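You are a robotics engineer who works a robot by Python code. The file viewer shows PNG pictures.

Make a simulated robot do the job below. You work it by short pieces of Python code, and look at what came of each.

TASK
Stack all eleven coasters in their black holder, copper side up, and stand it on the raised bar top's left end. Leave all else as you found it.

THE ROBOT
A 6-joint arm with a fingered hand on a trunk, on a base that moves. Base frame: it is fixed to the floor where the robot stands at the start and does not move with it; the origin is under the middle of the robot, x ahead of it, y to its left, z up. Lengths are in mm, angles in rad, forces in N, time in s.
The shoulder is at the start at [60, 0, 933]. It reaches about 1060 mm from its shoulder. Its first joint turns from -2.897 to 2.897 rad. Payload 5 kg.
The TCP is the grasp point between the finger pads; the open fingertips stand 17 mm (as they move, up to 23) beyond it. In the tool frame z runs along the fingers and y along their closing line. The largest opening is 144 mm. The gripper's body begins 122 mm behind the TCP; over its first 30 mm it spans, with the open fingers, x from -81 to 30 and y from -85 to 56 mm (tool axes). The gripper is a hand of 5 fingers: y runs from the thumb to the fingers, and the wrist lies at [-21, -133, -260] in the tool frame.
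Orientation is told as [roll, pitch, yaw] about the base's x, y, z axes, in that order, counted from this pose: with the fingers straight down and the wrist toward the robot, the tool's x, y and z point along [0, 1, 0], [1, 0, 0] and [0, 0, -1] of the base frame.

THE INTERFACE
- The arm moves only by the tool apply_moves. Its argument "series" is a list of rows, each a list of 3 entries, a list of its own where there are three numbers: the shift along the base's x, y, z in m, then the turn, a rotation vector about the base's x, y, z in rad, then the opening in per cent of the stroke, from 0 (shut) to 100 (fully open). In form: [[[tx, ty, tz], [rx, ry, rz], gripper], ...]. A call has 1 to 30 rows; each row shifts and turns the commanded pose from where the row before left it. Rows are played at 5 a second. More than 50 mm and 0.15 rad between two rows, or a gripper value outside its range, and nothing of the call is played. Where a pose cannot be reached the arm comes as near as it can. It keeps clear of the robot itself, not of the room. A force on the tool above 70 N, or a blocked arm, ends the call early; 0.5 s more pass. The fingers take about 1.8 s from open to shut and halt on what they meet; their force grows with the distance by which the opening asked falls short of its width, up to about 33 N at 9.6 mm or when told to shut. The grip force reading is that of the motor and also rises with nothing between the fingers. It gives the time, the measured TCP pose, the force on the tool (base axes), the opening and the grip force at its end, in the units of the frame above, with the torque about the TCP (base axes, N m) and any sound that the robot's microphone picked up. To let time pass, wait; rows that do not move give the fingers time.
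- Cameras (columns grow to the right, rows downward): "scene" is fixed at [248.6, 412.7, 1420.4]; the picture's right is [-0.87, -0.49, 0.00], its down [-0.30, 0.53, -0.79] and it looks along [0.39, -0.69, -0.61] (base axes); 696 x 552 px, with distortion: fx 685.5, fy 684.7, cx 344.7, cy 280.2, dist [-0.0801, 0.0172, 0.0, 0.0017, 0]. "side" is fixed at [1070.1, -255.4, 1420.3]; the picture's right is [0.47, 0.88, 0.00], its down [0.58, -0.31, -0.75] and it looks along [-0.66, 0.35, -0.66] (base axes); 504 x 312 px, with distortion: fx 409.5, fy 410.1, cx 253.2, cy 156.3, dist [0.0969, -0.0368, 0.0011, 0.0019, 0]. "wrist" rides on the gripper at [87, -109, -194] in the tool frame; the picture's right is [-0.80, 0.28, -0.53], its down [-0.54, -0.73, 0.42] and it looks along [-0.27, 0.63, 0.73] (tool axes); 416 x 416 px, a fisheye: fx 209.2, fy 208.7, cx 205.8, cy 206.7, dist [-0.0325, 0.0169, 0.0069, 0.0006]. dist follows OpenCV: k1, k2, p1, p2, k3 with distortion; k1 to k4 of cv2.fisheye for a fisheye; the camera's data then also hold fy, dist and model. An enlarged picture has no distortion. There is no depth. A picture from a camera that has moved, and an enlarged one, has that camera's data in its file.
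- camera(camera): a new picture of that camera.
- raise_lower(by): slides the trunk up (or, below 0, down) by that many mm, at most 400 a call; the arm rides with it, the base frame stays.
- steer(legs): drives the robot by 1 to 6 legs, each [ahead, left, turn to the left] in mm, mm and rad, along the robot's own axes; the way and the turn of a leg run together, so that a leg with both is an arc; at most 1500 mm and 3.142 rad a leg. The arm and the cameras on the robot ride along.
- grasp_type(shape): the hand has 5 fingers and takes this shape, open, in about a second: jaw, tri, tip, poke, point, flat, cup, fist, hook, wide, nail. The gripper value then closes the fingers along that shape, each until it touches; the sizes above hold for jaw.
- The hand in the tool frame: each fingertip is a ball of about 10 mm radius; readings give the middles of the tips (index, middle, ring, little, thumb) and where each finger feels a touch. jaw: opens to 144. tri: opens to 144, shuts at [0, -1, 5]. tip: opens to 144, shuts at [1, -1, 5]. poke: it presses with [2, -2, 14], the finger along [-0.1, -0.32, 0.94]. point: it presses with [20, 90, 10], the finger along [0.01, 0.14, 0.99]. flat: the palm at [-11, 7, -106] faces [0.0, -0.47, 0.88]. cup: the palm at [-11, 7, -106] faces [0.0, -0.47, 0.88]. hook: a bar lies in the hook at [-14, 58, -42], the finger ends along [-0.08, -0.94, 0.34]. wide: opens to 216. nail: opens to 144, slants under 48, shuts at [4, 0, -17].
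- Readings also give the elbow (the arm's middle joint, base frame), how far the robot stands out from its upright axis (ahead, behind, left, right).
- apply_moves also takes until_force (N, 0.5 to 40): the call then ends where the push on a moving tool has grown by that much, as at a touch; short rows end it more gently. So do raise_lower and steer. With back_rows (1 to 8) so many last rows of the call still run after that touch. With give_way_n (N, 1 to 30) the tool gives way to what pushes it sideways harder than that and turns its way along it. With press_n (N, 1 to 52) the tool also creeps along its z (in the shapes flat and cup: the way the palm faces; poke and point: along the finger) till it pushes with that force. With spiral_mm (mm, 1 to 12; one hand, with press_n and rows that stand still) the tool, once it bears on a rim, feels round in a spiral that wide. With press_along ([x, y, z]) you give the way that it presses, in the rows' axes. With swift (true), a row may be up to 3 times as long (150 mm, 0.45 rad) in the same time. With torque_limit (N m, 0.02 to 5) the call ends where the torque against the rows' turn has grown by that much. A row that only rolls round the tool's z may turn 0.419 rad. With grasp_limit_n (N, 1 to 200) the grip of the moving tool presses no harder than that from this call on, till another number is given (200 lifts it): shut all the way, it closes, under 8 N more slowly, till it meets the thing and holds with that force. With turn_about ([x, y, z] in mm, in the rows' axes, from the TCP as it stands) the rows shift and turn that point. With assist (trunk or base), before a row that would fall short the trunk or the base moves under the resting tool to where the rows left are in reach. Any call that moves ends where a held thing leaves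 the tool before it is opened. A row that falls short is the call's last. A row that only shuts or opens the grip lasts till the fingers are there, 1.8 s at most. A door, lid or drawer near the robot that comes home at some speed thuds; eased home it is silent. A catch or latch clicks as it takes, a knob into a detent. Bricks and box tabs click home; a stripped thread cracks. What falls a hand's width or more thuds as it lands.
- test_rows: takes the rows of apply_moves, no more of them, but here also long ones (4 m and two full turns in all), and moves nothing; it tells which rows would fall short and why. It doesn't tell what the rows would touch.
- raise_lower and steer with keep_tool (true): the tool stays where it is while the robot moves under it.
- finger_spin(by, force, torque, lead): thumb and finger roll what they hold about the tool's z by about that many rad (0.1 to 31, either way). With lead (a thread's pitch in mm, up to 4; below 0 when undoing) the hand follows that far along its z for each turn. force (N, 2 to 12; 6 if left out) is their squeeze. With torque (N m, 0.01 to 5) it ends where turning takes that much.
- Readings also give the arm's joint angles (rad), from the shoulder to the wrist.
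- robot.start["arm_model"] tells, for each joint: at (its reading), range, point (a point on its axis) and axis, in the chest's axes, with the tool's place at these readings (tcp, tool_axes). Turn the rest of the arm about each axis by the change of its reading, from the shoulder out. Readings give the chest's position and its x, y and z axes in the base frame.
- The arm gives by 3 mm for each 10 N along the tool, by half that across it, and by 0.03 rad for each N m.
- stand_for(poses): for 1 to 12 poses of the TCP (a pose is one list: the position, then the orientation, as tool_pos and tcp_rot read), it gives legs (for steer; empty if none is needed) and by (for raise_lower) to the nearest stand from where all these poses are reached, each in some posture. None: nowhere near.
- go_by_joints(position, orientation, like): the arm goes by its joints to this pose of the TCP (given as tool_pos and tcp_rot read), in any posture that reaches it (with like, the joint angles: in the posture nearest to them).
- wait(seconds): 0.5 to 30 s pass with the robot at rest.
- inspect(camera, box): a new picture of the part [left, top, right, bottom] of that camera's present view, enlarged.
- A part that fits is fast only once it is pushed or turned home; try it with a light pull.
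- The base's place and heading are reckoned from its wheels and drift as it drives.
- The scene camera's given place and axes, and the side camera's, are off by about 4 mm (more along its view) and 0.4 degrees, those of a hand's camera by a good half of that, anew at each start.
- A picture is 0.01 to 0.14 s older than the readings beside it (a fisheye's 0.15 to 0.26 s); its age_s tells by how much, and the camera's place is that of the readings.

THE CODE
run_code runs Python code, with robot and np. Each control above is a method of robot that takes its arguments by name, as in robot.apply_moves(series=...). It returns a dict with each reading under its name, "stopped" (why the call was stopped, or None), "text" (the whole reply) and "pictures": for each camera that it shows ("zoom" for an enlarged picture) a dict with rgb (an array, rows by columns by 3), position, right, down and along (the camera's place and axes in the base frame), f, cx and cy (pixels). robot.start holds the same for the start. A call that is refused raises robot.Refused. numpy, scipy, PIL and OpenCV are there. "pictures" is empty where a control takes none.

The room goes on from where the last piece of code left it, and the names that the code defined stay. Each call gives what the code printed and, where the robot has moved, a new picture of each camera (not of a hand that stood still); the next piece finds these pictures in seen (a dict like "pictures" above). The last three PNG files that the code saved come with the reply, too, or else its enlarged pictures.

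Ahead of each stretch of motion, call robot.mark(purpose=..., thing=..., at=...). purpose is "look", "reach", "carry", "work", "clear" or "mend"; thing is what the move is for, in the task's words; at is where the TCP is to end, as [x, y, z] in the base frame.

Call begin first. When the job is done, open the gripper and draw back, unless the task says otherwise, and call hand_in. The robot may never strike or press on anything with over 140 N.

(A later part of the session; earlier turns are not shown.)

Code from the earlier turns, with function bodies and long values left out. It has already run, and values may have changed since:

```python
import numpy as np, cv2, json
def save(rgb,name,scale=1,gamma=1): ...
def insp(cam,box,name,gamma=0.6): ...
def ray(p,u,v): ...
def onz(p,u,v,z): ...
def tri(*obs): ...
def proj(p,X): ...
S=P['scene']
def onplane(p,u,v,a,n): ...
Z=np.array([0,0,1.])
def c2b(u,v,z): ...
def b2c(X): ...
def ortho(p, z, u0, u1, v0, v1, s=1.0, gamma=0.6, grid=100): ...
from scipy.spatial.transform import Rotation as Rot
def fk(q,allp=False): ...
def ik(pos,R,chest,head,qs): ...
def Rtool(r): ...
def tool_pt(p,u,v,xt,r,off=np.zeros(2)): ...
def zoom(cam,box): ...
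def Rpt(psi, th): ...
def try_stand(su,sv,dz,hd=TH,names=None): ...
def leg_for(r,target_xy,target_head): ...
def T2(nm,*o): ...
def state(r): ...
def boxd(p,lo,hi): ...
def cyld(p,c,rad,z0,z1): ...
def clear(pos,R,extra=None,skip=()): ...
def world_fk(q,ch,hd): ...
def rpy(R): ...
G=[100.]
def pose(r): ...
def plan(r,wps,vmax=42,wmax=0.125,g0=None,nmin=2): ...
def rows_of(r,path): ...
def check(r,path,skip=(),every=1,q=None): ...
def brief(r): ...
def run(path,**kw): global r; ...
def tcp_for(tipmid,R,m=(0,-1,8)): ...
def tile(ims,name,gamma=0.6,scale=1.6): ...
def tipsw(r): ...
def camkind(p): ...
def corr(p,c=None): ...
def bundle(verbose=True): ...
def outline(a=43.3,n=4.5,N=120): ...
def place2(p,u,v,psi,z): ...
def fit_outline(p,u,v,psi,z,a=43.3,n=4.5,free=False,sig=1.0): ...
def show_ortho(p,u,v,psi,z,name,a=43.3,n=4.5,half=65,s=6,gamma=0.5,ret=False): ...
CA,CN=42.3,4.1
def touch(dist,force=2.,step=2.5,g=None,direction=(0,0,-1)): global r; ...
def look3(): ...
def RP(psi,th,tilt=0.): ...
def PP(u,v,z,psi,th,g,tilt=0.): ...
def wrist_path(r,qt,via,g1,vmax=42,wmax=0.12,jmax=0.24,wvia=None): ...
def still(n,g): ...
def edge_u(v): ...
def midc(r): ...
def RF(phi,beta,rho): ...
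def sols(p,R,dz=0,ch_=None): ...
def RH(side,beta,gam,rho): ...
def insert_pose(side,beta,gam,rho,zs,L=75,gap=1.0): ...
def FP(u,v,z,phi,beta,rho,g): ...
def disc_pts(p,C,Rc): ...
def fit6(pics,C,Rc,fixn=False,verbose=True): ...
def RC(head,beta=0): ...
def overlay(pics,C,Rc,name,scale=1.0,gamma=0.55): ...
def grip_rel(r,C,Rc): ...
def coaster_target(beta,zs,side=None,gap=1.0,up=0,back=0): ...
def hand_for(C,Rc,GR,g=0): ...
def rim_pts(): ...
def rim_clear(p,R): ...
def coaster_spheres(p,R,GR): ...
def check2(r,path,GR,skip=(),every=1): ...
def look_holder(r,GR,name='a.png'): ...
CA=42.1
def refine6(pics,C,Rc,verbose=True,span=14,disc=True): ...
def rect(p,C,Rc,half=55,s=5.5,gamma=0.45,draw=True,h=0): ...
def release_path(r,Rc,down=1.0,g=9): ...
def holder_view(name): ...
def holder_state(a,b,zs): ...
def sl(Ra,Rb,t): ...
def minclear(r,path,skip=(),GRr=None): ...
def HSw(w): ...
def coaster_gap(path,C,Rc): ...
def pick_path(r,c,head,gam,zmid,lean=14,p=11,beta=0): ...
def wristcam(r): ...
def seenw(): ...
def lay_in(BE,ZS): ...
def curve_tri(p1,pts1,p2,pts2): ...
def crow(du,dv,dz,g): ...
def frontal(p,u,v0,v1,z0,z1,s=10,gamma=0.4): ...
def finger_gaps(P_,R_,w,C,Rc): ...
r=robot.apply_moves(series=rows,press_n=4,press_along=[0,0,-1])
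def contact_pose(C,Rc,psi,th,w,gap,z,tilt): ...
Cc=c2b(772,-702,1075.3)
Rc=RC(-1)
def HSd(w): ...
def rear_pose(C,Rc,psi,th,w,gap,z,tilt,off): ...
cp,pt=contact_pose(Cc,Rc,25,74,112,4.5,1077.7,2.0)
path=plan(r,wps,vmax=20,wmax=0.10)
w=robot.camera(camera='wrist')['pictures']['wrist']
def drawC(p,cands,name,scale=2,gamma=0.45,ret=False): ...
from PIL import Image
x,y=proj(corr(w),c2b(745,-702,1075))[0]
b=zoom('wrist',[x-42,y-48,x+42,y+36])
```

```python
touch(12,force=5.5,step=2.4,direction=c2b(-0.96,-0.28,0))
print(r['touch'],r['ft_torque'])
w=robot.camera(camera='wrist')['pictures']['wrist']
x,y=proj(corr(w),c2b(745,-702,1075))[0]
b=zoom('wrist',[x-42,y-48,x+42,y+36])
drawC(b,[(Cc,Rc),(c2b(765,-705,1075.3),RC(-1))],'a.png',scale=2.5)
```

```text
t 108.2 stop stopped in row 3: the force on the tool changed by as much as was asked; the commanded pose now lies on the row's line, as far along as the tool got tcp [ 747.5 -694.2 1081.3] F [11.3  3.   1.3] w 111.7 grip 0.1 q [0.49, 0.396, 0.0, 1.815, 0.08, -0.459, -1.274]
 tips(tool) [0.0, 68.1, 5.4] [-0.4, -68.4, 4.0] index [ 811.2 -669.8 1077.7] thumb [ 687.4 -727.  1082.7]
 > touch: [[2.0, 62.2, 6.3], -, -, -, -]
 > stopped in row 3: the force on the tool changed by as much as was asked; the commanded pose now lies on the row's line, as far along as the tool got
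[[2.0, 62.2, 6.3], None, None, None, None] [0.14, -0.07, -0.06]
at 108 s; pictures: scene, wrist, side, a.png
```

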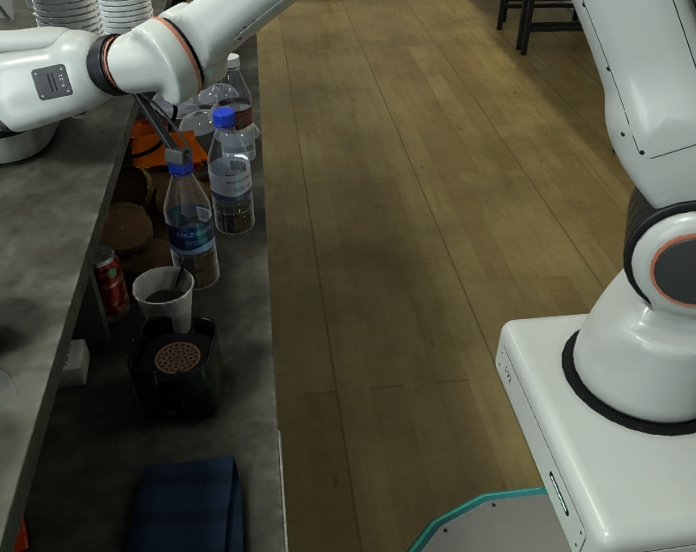

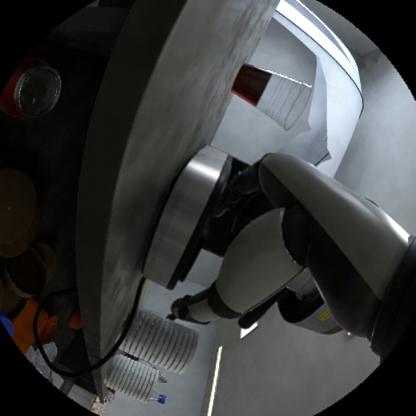

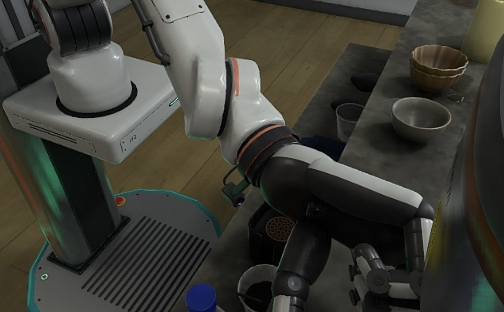

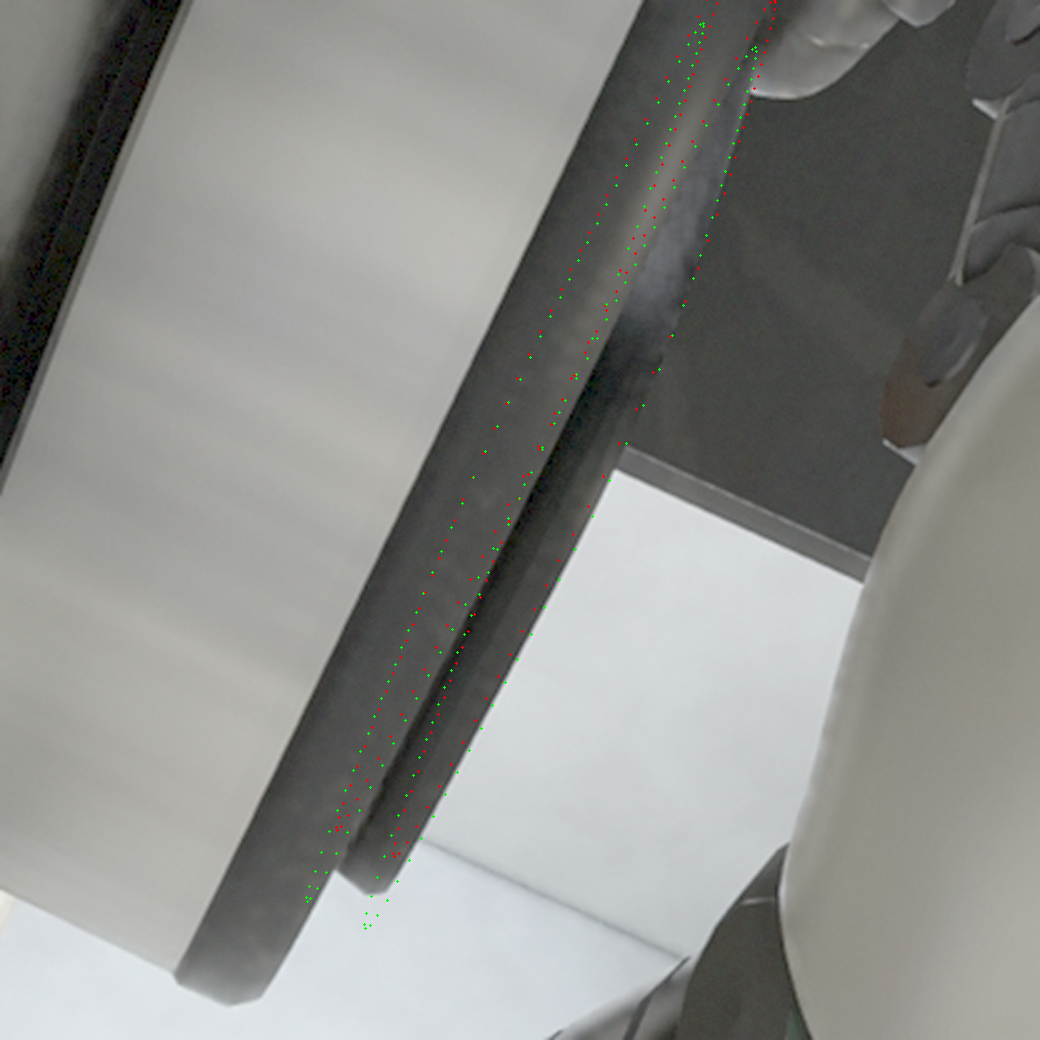

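```python
a=zoom('side',[330,195,460,312])
HS=HSd(112);p,R=pose(r)
im=(255*(a['rgb']/255.)**0.5).astype(np.uint8);sc=2;im=cv2.resize(im,None,fx=sc,fy=sc,interpolation=cv2.INTER_CUBIC);im0=im.copy()
pc=corr(a)
for i,s in enumerate(HS[:22]):
    X_=p+R@s[:3];x,y=proj(pc,X_)[0];d=(X_-pc['position'])@pc['along'];cv2.circle(im,(int(x*sc),int(y*sc)),int(s[3]*pc['f']/d*sc),(255,0,0),1);cv2.putText(im,str(i),(int(x*sc),int(y*sc)),0,0.5,(255,255,0),1)
for z in range(1120,1260,10):
    x,y=proj(pc,c2b(816.6,-611.8,z))[0];cv2.circle(im,(int(x*sc),int(y*sc)),3,(0,255,0),-1)
Image.fromarray(im).save('a.png');print(clear(p,R,None,('mbase',)))
x,y=proj(corr(S),c2b(760,-690,1070))[0]
s0=S['rgb'];save(s0[40:180,0:140],'b.png',6,0.5)
```

```text
[('wand', (27, 33)), ('mback', (45, 0)), ('bar', (49, 0))]
at 108 s; pictures: a.png, b.png
```

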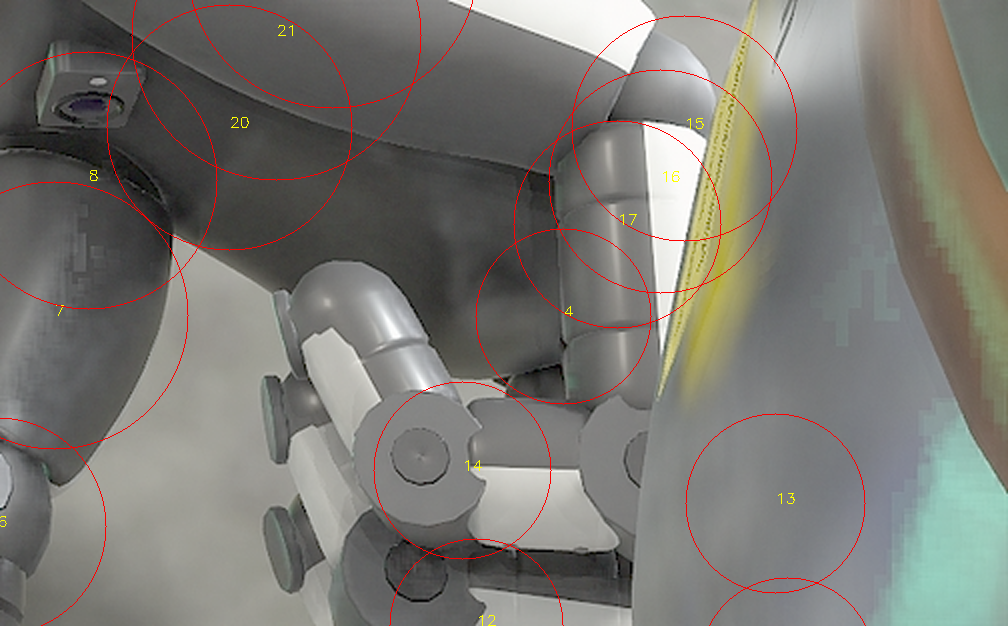

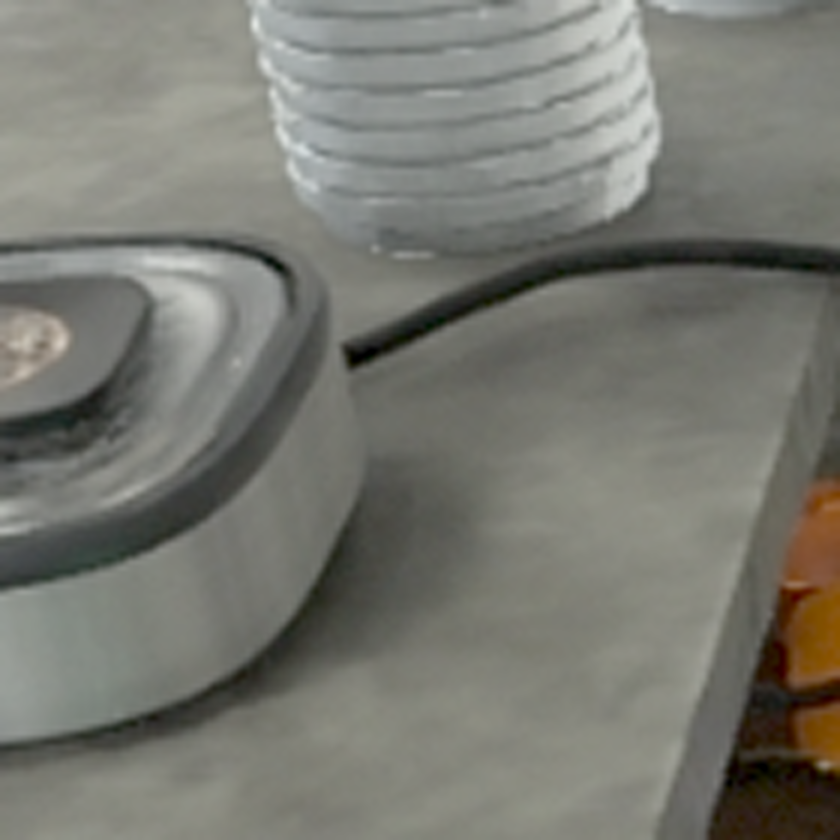

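```python
def tipsm(w): return np.array([0.3,w/2+10.3,5.8]),np.array([-0.4,-(w/2+11.8),4.0])
def two_tip(ball,psi,th,w,zt):
    """pose with the index ball at ball (counter frame) and the thumb ball at height zt"""
    i_,t_=tipsm(w);best=None
    for tilt in np.arange(-10,10,0.05):
        R=RP(psi,th,tilt);P_=c2b(*ball)-R@i_;e=abs((P_+R@t_)[2]-zt)
        if best is None or e<best[0]: best=(e,P_,R,tilt)
    return best[1],best[2],w/1.44
for psi in(15,18,20):
  for w_,ball in((92,(818,-674,1077.3)),(78,(816,-674.5,1077.3))):
    t=two_tip(ball,psi,74,w_,1074);HS=HSd(w_)
    ch,hd,q=state(r);qq,e=ik(t[0],t[1],ch,hd,q);_,_,arm=world_fk(qq,ch,hd)
    print(psi,w_,b2c(t[0]).round(1),'thumb',b2c(t[0]+t[1]@tipsm(w_)[1]).round(1),qq[[0,1,3,4,5,6]].round(2),clear(t[0],t[1],arm,('mbase',)),finger_gaps(t[0],t[1],w_,c2b(771.5,-706.5,1075.3),RC(2)).round(1))
p,R=pose(r);print(Rot.from_matrix(R@RP(25,74,2).T).as_rotvec())
```

```text
15 92 [ 762.2 -683.3 1077. ] thumb [ 707.4 -702.  1074. ] [ 0.38  0.47  1.76  0.7  -0.59 -1.65] [('wand', (5, 33)), ('bar', (19, 25)), ('mback', (37, 0))] [-2.1  9.1]
15 78 [ 766.9 -682.  1077. ] thumb [ 719.  -698.9 1074. ] [ 0.38  0.48  1.74  0.7  -0.6  -1.65] [('wand', (1, 36)), ('bar', (14, 25)), ('mback', (39, 0))] [-4.1 -2.4]
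18 92 [ 762.7 -686.2 1077. ] thumb [ 709.  -707.8 1074. ] [ 0.41  0.46  1.77  0.53 -0.56 -1.53] [('wand', (8, 33)), ('bar', (26, 25)), ('mback', (37, 0))] [-2.1  7.7]
18 78 [ 767.4 -684.5 1077. ] thumb [ 720.4 -704.  1074. ] [ 0.41  0.47  1.76  0.54 -0.57 -1.53] [('wand', (4, 33)), ('bar', (22, 25)), ('mback', (39, 0))] [-4.1 -3.6]
20 92 [ 763.2 -688.1 1077. ] thumb [ 710.3 -711.6 1074. ] [ 0.43  0.45  1.78  0.41 -0.55 -1.44] [('wand', (10, 33)), ('bar', (31, 25)), ('mback', (37, 0))] [-2.1  6.6]
20 78 [ 767.8 -686.2 1077. ] thumb [ 721.5 -707.3 1074. ] [ 0.43  0.46  1.77  0.42 -0.55 -1.45] [('wand', (5, 33)), ('bar', (27, 25)), ('mback', (39, 0))] [-4.1 -4.5]
[0.01 0.   0.  ]
at 108 s; pictures: none, as the robot has not moved
```

```python
t=two_tip((818.6,-671.8,1077.2),19,74,94,1074.5)
robot.mark(purpose='mend',thing='coaster on the drip tray',at=t[0].tolist())
path=plan(r,[t],vmax=5,wmax=0.04)
print(len(path))
run(path+[path[-1]],grasp_limit_n=5)
print(r['touch'],r['ft_torque'])
def wz(u=745,v=-702,z=1075,h=42):
    w=robot.camera(camera='wrist')['pictures']['wrist']
    x,y=proj(corr(w),c2b(u,v,z))[0]
    return zoom('wrist',[x-h,y-h,x+h,y+h])
b=wz();save(b['rgb'],'a.png',2.5,0.45)
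```

```text
5
t 109.8 stop None tcp [ 759.7 -685.5 1075.7] F [2.4 0.6 2.1] w 93.7 grip 0.0 q [0.417, 0.447, 0.0, 1.778, 0.492, -0.548, -1.522]
 tips(tool) [0.5, 56.4, 6.5] [-0.5, -55.0, 5.2] index [ 815.1 -673.1 1074.9] thumb [ 709.3 -708.1 1073.3]
 > touch: [[4.1, 51.9, 7.4], -, -, -, -]
[[4.1, 51.9, 7.4], None, None, None, None] [0.12, -0.08, 0.04]
at 110 s; pictures: scene, wrist, side, a.png
```

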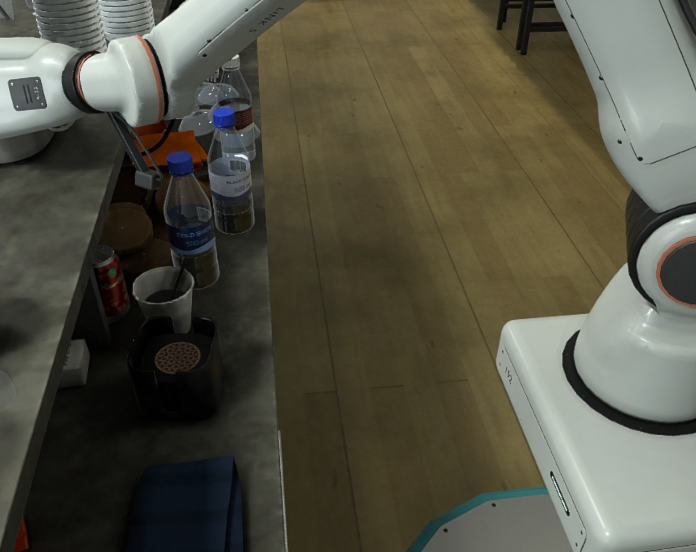

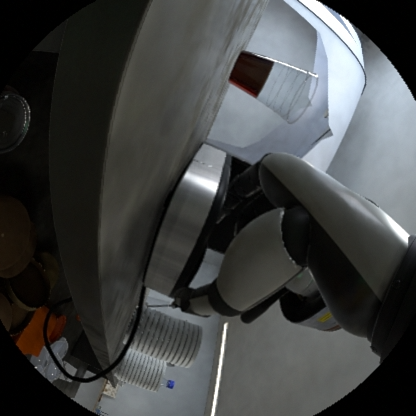

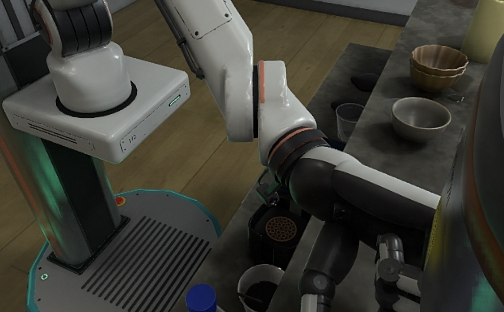

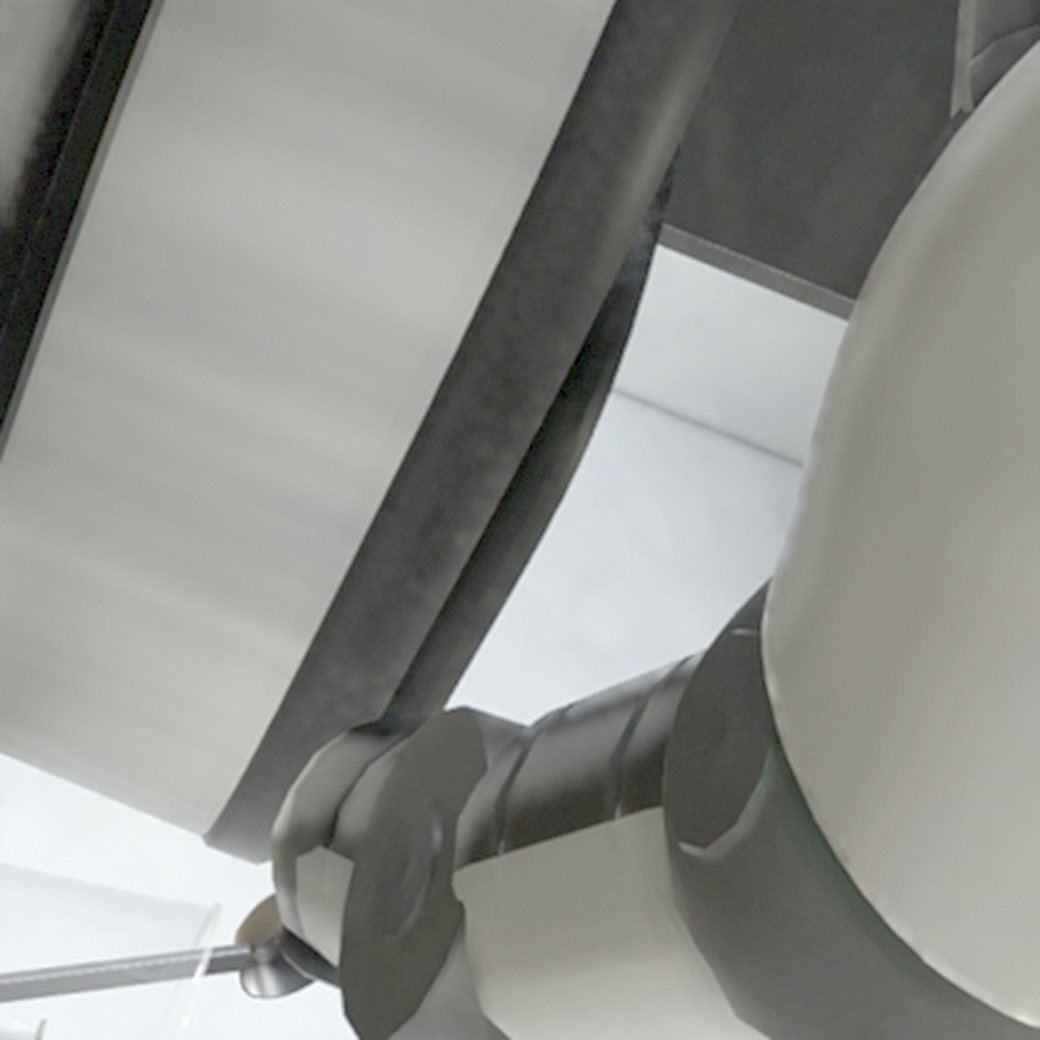

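```python
p,R=pose(r);y=R[:,1]
robot.mark(purpose='work',thing='coaster on the drip tray',at=(p+y*6).tolist())
path=[(p+y*3,R,88/1.44),(p+y*6,R,82/1.44),(p+y*6,R,0),(p+y*6,R,0)]
run(path,grasp_limit_n=5)
print(r['touch'],r['ft_torque'])
b=wz();save(b['rgb'],'a.png',2.5,0.45)
```

```text
t 116.0 stop None tcp [ 765.6 -684.1 1077.3] F [-0.1  0.1  3.4] w 79.5 grip 4.6 q [0.408, 0.456, 0.0, 1.761, 0.524, -0.536, -1.562]
 tips(tool) [-0.9, 49.5, 6.0] [-0.7, -51.4, 3.7] index [ 814.3 -673.8 1077.4] thumb [ 718.1 -704.3 1076. ]
 > mean force: [-0.94, 0.62, 3.6]
 > touch: [[0.7, 42.6, 6.9], -, -, -, [5.1, -46.7, 7.3]]
[[0.7, 42.6, 6.9], None, None, None, [5.1, -46.7, 7.3]] [-0.12, 0.05, 0.0]
at 116 s; pictures: scene, wrist, side, a.png
```

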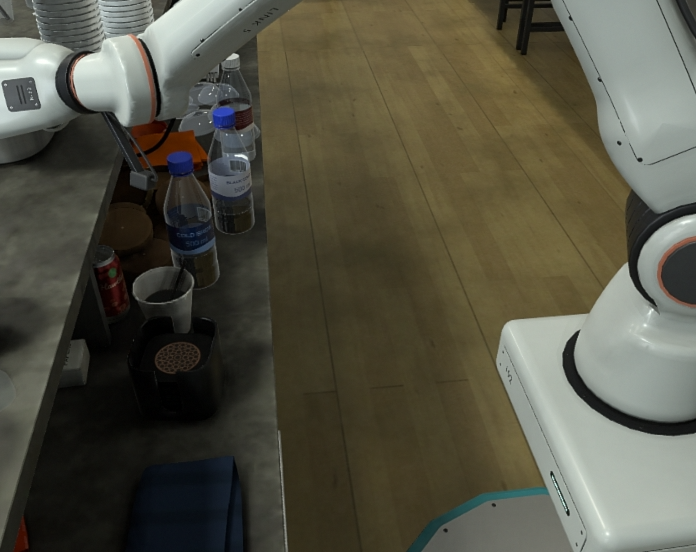

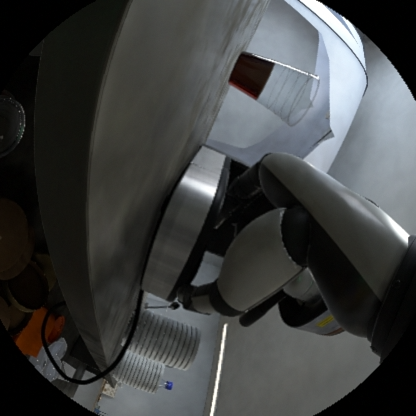

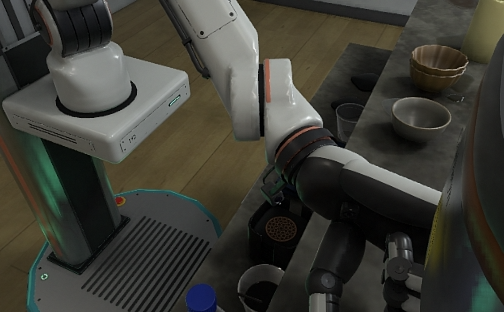

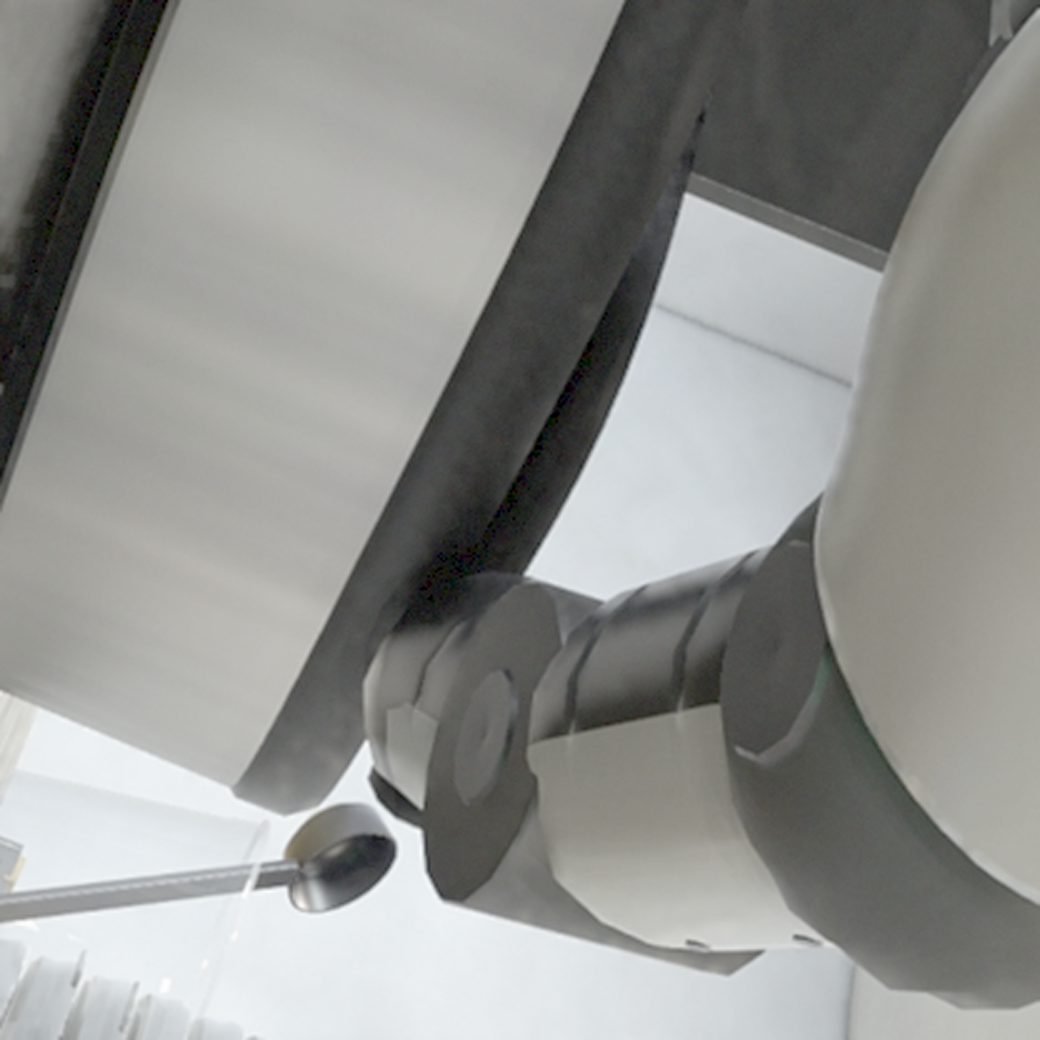

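```python
r=robot.apply_moves(series=[crow(0,0,-1.3,0),crow(0,0,-1.2,0)]+still(1,0),grasp_limit_n=12);G[0]=0;brief(r)
print(r['touch'],r['ft_torque'])
b=wz();save(b['rgb'],'a.png',2.5,0.45)
```

```text
t 119.0 stop None tcp [ 766.  -684.  1075.6] F [1.8 1.6 6. ] w 73.6 grip 11.8 q [0.407, 0.459, 0.0, 1.761, 0.522, -0.545, -1.555]
 tips(tool) [-1.2, 47.6, 6.1] [-2.9, -47.5, 3.1] index [ 813.  -674.5 1076.1] thumb [ 722.2 -703.  1076.5]
 > touch: [[1.1, 41.6, 6.3], -, -, -, [0.4, -41.5, 7.1]]
[[1.1, 41.6, 6.3], None, None, None, [0.4, -41.5, 7.1]] [-0.05, -0.02, 0.01]
at 119 s; pictures: scene, wrist, side, a.png
```

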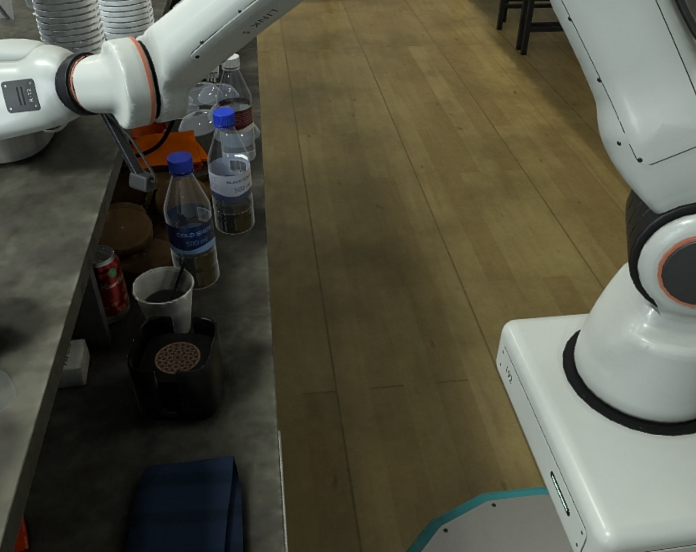

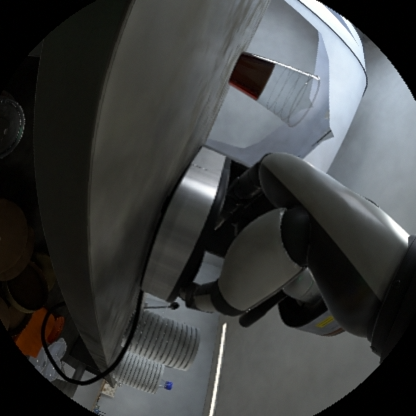

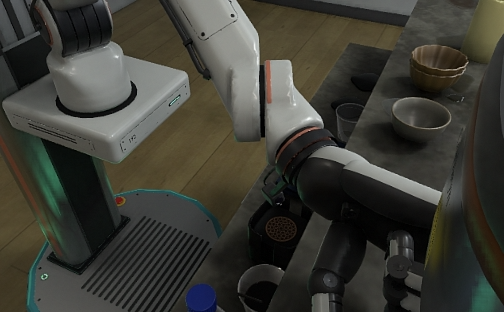

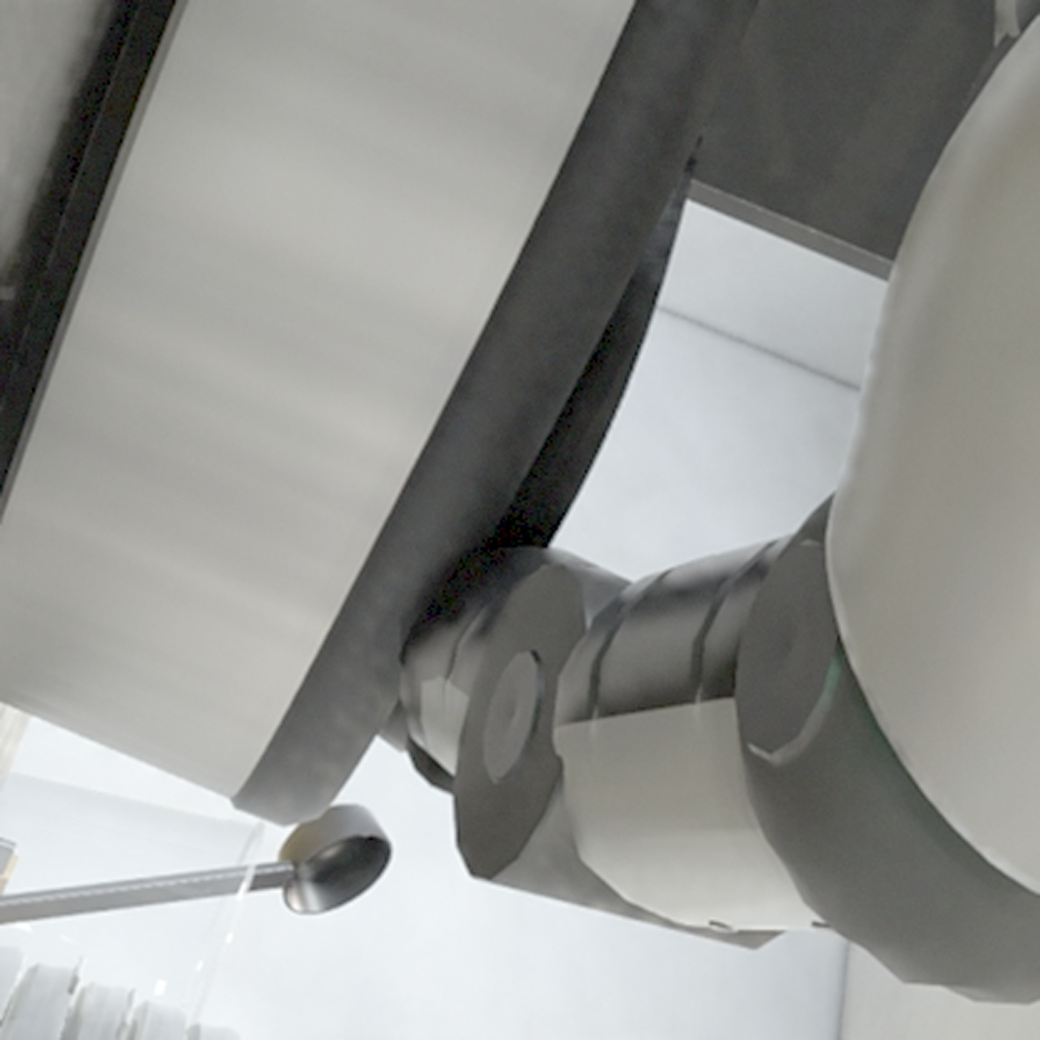

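```python
p,R=pose(r);ti=tipsw(r);print(ti)
idx=p+R@np.array(r['fingertips'][0]);y=R[:,1].copy();y[2]=0;y/=np.linalg.norm(y);ax=np.cross(Z,y)  # turning about +ax lowers the index side
def rolled(a,d):
    Q=Rot.from_rotvec(ax*np.radians(a)).as_matrix();return (idx+Q@(p-idx)+d,Q@R,0)
path=[rolled(1.5,y*0.8+Z*0.3),rolled(3,y*1.2+Z*0.7),rolled(4.5,y*1.2+Z*1.0)]
print([b2c(P_+R_@np.array(r['fingertips'][4])).round(1) for P_,R_,g in path])
run(path)
print(r['touch'],r['ft_torque'])
b=wz();save(b['rgb'],'a.png',2.5,0.45)
```

```text
[[1054.44  -64.13 1076.09]
 [ 997.97 -140.72 1076.55]]
[array([ 723. , -702.7, 1079.3]), array([ 723.5, -702.5, 1082.2]), array([ 723.7, -702.5, 1085. ])]
t 120.1 stop None tcp [ 769.9 -683.2 1080.4] F [7.8 0.9 4.5] w 63.2 grip 11.7 q [0.398, 0.456, 0.0, 1.728, 0.611, -0.464, -1.738]
 tips(tool) [-0.2, 44.2, 6.0] [-3.6, -37.8, 3.0] index [ 813.5 -674.3 1076.7] thumb [ 735.6 -699.2 1085. ]
 > touch: [[2.3, 37.4, 7.6], -, -, -, [5.8, -37.4, 5.6]]
[[2.3, 37.4, 7.6], None, None, None, [5.8, -37.4, 5.6]] [-0.06, -0.01, 0.06]
at 120 s; pictures: scene, wrist, side, a.png
```

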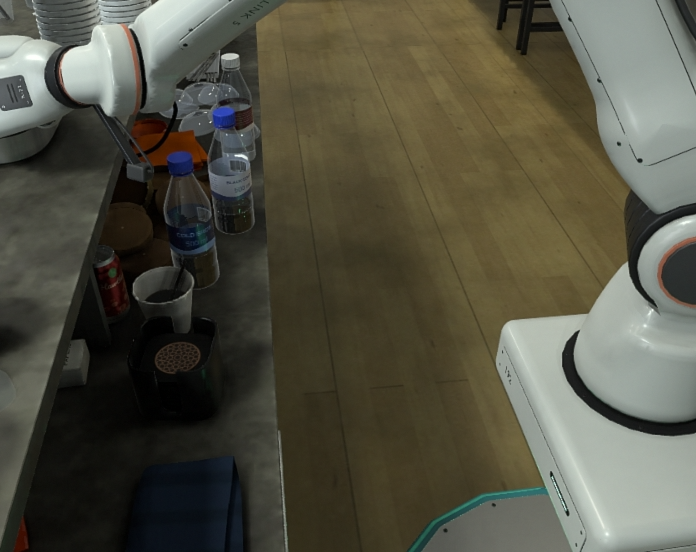

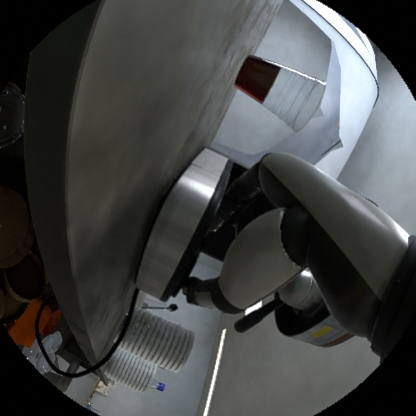

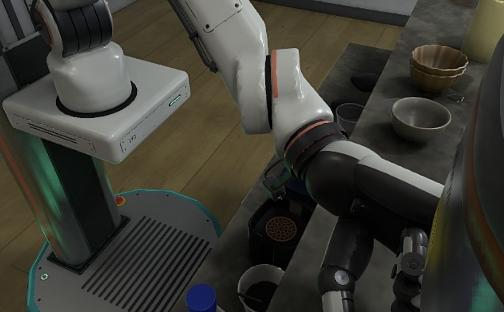

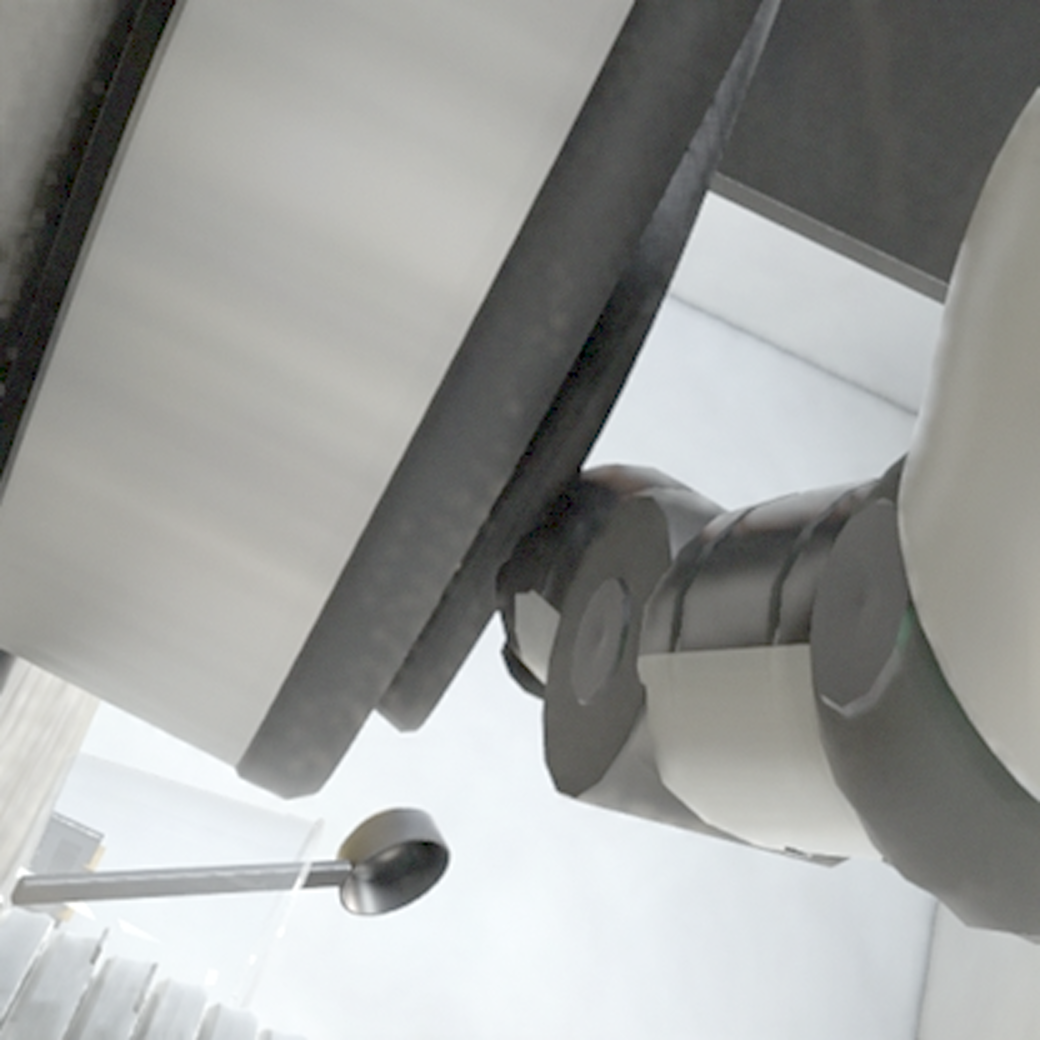

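```python
p,R=pose(r);ti=np.array(r['fingertips'][0]);b0=b2c(p+R@ti);PIV=np.array([729.5,1069.3])
rad=np.hypot(b0[0]-PIV[0],b0[2]-PIV[1]);a0=np.degrees(np.arctan2(b0[2]-PIV[1],b0[0]-PIV[0]));print(b0,rad,a0)
for tl in np.arange(-6,8,0.5):
    print(tl,np.degrees(Rot.from_matrix(R@RP(19,74,tl).T).magnitude()).round(1),end='; ')
print()
def arc_pose(da,psi,th,tilt,w,dr=0,dv=0):
    a=np.radians(a0+da);ball=c2b(PIV[0]+(rad+dr)*np.cos(a),b0[1]+dv,PIV[1]+(rad+dr)*np.sin(a))
    R_=RP(psi,th,tilt);return (ball-R_@tipsm(w)[0],R_,w/1.44)
ch,hd,q=state(r)
for da,psi,th,tl,w_,dr in((0,19,74,3,68,0),(11,19,74,3,68,0),(22,19,74,3,68,0),(35,19,78,6,55,0),(48,17,82,10,40,0),(60,15,85,15,28,0),(63,14,85,18,20,-8),(60,14,85,18,10,-20)):
    t=arc_pose(da,psi,th,tl,w_,dr);HS=HSd(w_);q,e=ik(t[0],t[1],ch,hd,q);_,_,arm=world_fk(q,ch,hd)
    print(da,b2c(t[0]).round(0),'thumb',b2c(t[0]+t[1]@tipsm(w_)[1]).round(0),q[[0,1,3,4,5,6]].round(2),round(e,1),clear(t[0],t[1],arm,('mbase',)))
```

```text
[ 813.47 -674.3  1076.68] 84.2943317123031 5.023115020194259
-6.0 9.0; -5.5 8.5; -5.0 8.0; -4.5 7.5; -4.0 7.0; -3.5 6.5; -3.0 6.0; -2.5 5.5; -2.0 5.0; -1.5 4.5; -1.0 4.0; -0.5 3.5; 0.0 3.0; 0.5 2.5; 1.0 2.0; 1.5 1.5; 2.0 1.1; 2.5 0.6; 3.0 0.4; 3.5 0.6; 4.0 1.1; 4.5 1.6; 5.0 2.1; 5.5 2.6; 6.0 3.0; 6.5 3.5; 7.0 4.0; 7.5 4.5; 
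0 [ 770. -683. 1081.] thumb [ 728. -702. 1083.] [ 0.4   0.46  1.72  0.61 -0.46 -1.74] 0.0 [('wand', (-3, 36)), ('bar', (33, 25)), ('mback', (41, 0))]
11 [ 767. -683. 1097.] thumb [ 725. -702. 1098.] [ 0.4   0.43  1.72  0.63 -0.43 -1.78] 0.0 [('wand', (-2, 33)), ('pf', (39, 48)), ('mhead', (41, 60))]
22 [ 761. -683. 1112.] thumb [ 719. -702. 1113.] [ 0.41  0.4   1.73  0.65 -0.4  -1.82] 0.0 [('wand', (3, 33)), ('mhead', (28, 18)), ('pf', (30, 48))]
35 [ 757. -681. 1129.] thumb [ 721. -698. 1133.] [ 0.39  0.37  1.75  0.71 -0.43 -1.93] 0.0 [('wand', (7, 33)), ('mhead', (27, 59)), ('pf', (34, 48))]
48 [ 750. -678. 1143.] thumb [ 721. -691. 1148.] [ 0.36  0.36  1.75  0.87 -0.49 -2.14] 0.0 [('wand', (8, 11)), ('mhead', (29, 41)), ('pf', (36, 46))]
60 [ 741. -675. 1153.] thumb [ 718. -685. 1160.] [ 0.34  0.34  1.76  1.04 -0.52 -2.37] 0.0 [('wand', (12, 11)), ('mhead', (29, 14)), ('pf', (39, 45))]
63 [ 738. -673. 1147.] thumb [ 719. -682. 1154.] [ 0.33  0.35  1.75  1.16 -0.53 -2.51] 0.0 [('wand', (13, 11)), ('mhead', (35, 14)), ('pf', (44, 45))]
60 [ 741. -672. 1133.] thumb [ 727. -680. 1138.] [ 0.32  0.37  1.75  1.12 -0.55 -2.46] 0.0 [('wand', (9, 11)), ('mhead', (49, 14)), ('pf', (52, 46))]
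at 120 s; pictures: none, as the robot has not moved
```

```python
def arc_rel(r,da,dpsi=0,dth=0,roll=0,dr=0,dv=0,ti=None):
    p,R=pose(r);ti=np.array(r['fingertips'][0]) if ti is None else ti;b=b2c(p+R@np.array(r['fingertips'][0]))
    rad=np.hypot(b[0]-PIV[0],b[2]-PIV[1]);a=np.arctan2(b[2]-PIV[1],b[0]-PIV[0])+np.radians(da)
    ball=c2b(PIV[0]+(rad+dr)*np.cos(a),b[1]+dv,PIV[1]+(rad+dr)*np.sin(a))
    y=R[:,1].copy();y[2]=0;y/=np.linalg.norm(y);ax=np.cross(Z,y)
    R_=Rot.from_rotvec(Z*np.radians(dpsi)).as_matrix()@Rot.from_rotvec(ax*np.radians(roll)).as_matrix()@R@Rot.from_euler('y',-np.radians(dth)).as_matrix()
    return ball-R_@ti,R_
path=[(*arc_rel(r,da,dpsi=dp,dv=-1.0),0) for da,dp in((2,0.5),(6,1.2),(11,2),(17,2.6),(22,3))]
robot.mark(purpose='work',thing='coaster on the drip tray',at=path[-1][0].tolist())
run(path,grasp_limit_n=10)
print(r['touch'],r['ft_torque'])
b=wz(765,-702,1085,55);save(b['rgb'],'a.png',2.5,0.45)
```

```text
t 121.4 stop stopped in row 5: the held thing left the tool; the commanded pose is now the measured one tcp [ 770.  -682.1 1094.5] F [8.7 1.7 2.3] w 53.4 grip 10.5 q [0.414, 0.429, 0.0, 1.728, 0.492, -0.421, -1.66]
 tips(tool) [-0.7, 40.1, 6.0] [1.8, -28.6, 3.2] index [ 809.4 -673.3 1091.7] thumb [ 744.1 -694.9 1093.2]
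 > touch: [[0.8, 32.5, 7.3], -, -, -, -]
 > stopped in row 5: the held thing left the tool; the commanded pose is now the measured one
[[0.8, 32.5, 7.3], None, None, None, None] [0.11, -0.08, -0.01]
at 122 s; pictures: scene, wrist, side, a.png
```

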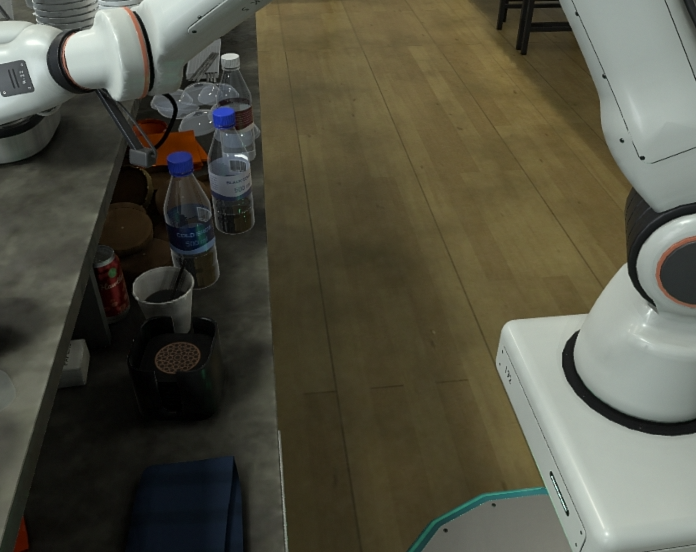

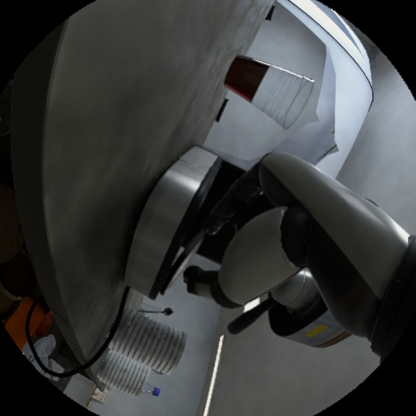

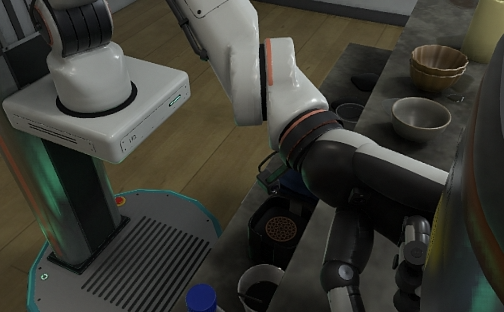

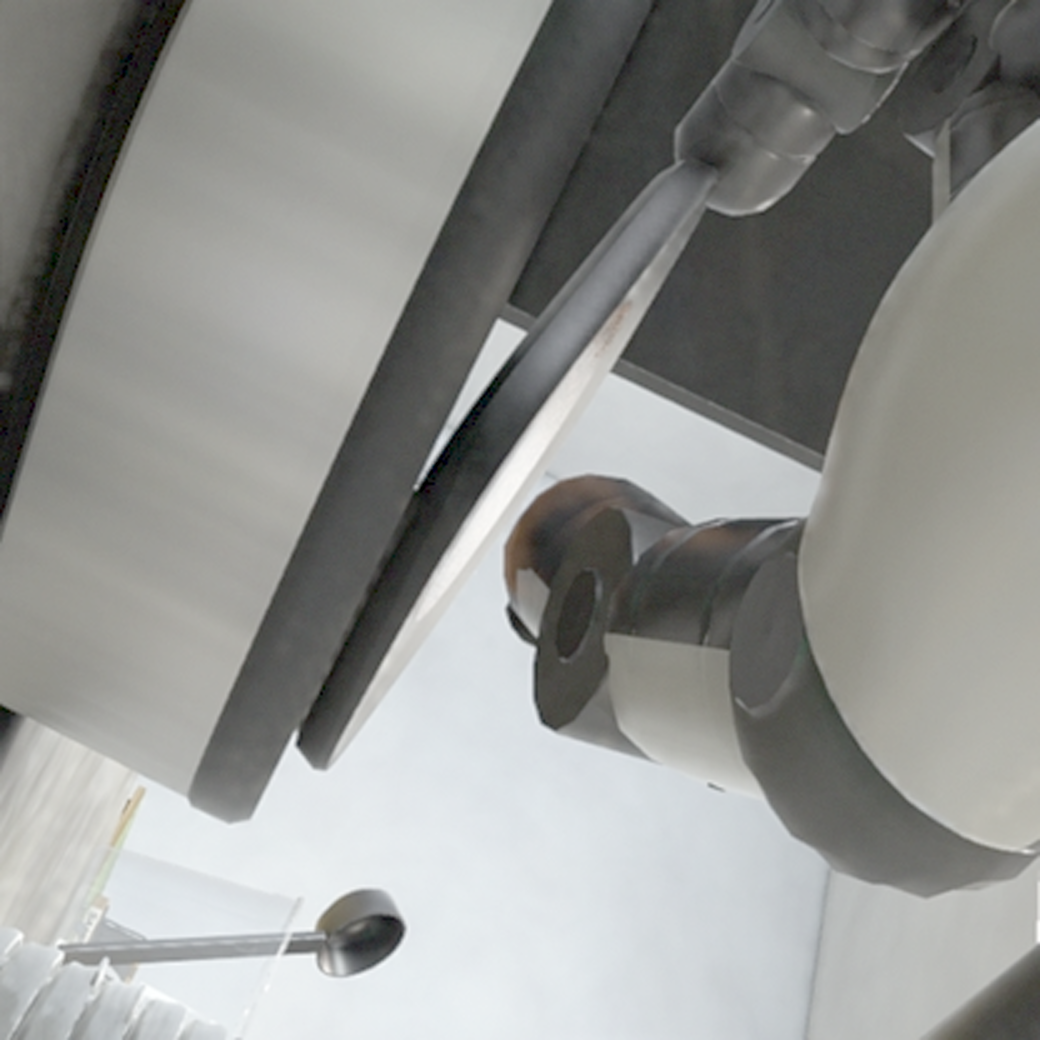

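```python
path=[(*arc_rel(r,da,dpsi=-da/31*1.5,dth=da/31*4,roll=da/31*3),0) for da in(4,10,16,22,27,31)]
ch,hd,q=state(r);HS=HSd(50)
for t in path[1::2]:
    q,e=ik(t[0],t[1],ch,hd,q);_,_,arm=world_fk(q,ch,hd);print(b2c(t[0]).round(0),q[[0,1,3,4,5,6]].round(2),round(e,1),clear(t[0],t[1],arm,('mbase',)))
run(path,grasp_limit_n=7)
print(r['touch'],r['ft_torque'])
b=wz(760,-702,1100,62);save(b['rgb'],'a.png',2.5,0.45)
```

```text
[ 765. -682. 1109.] [ 0.41  0.41  1.74  0.55 -0.42 -1.73] 0.0 [('wand', (1, 33)), ('mhead', (35, 18)), ('pf', (36, 48))]
[ 756. -681. 1124.] [ 0.41  0.37  1.76  0.6  -0.43 -1.82] 0.0 [('wand', (9, 33)), ('mhead', (27, 59)), ('pf', (34, 13))]
[ 747. -681. 1134.] [ 0.4   0.34  1.78  0.63 -0.43 -1.87] 0.0 [('wand', (17, 9)), ('mhead', (24, 58)), ('pf', (35, 45))]
t 125.1 stop None tcp [ 745.7 -680.8 1134.8] F [4.9 0.5 5. ] w 56.1 grip 6.8 q [0.405, 0.339, 0.0, 1.782, 0.632, -0.431, -1.861]
 tips(tool) [-0.8, 39.3, 5.1] [-0.1, -34.6, 3.3] index [ 784.2 -672.6 1130.8] thumb [ 714.2 -695.4 1137.5]
 > touch: [[3.8, 35.2, 7.2], -, -, -, -]
[[3.8, 35.2, 7.2], None, None, None, None] [0.16, -0.14, 0.02]
at 125 s; pictures: scene, wrist, side, a.png
```

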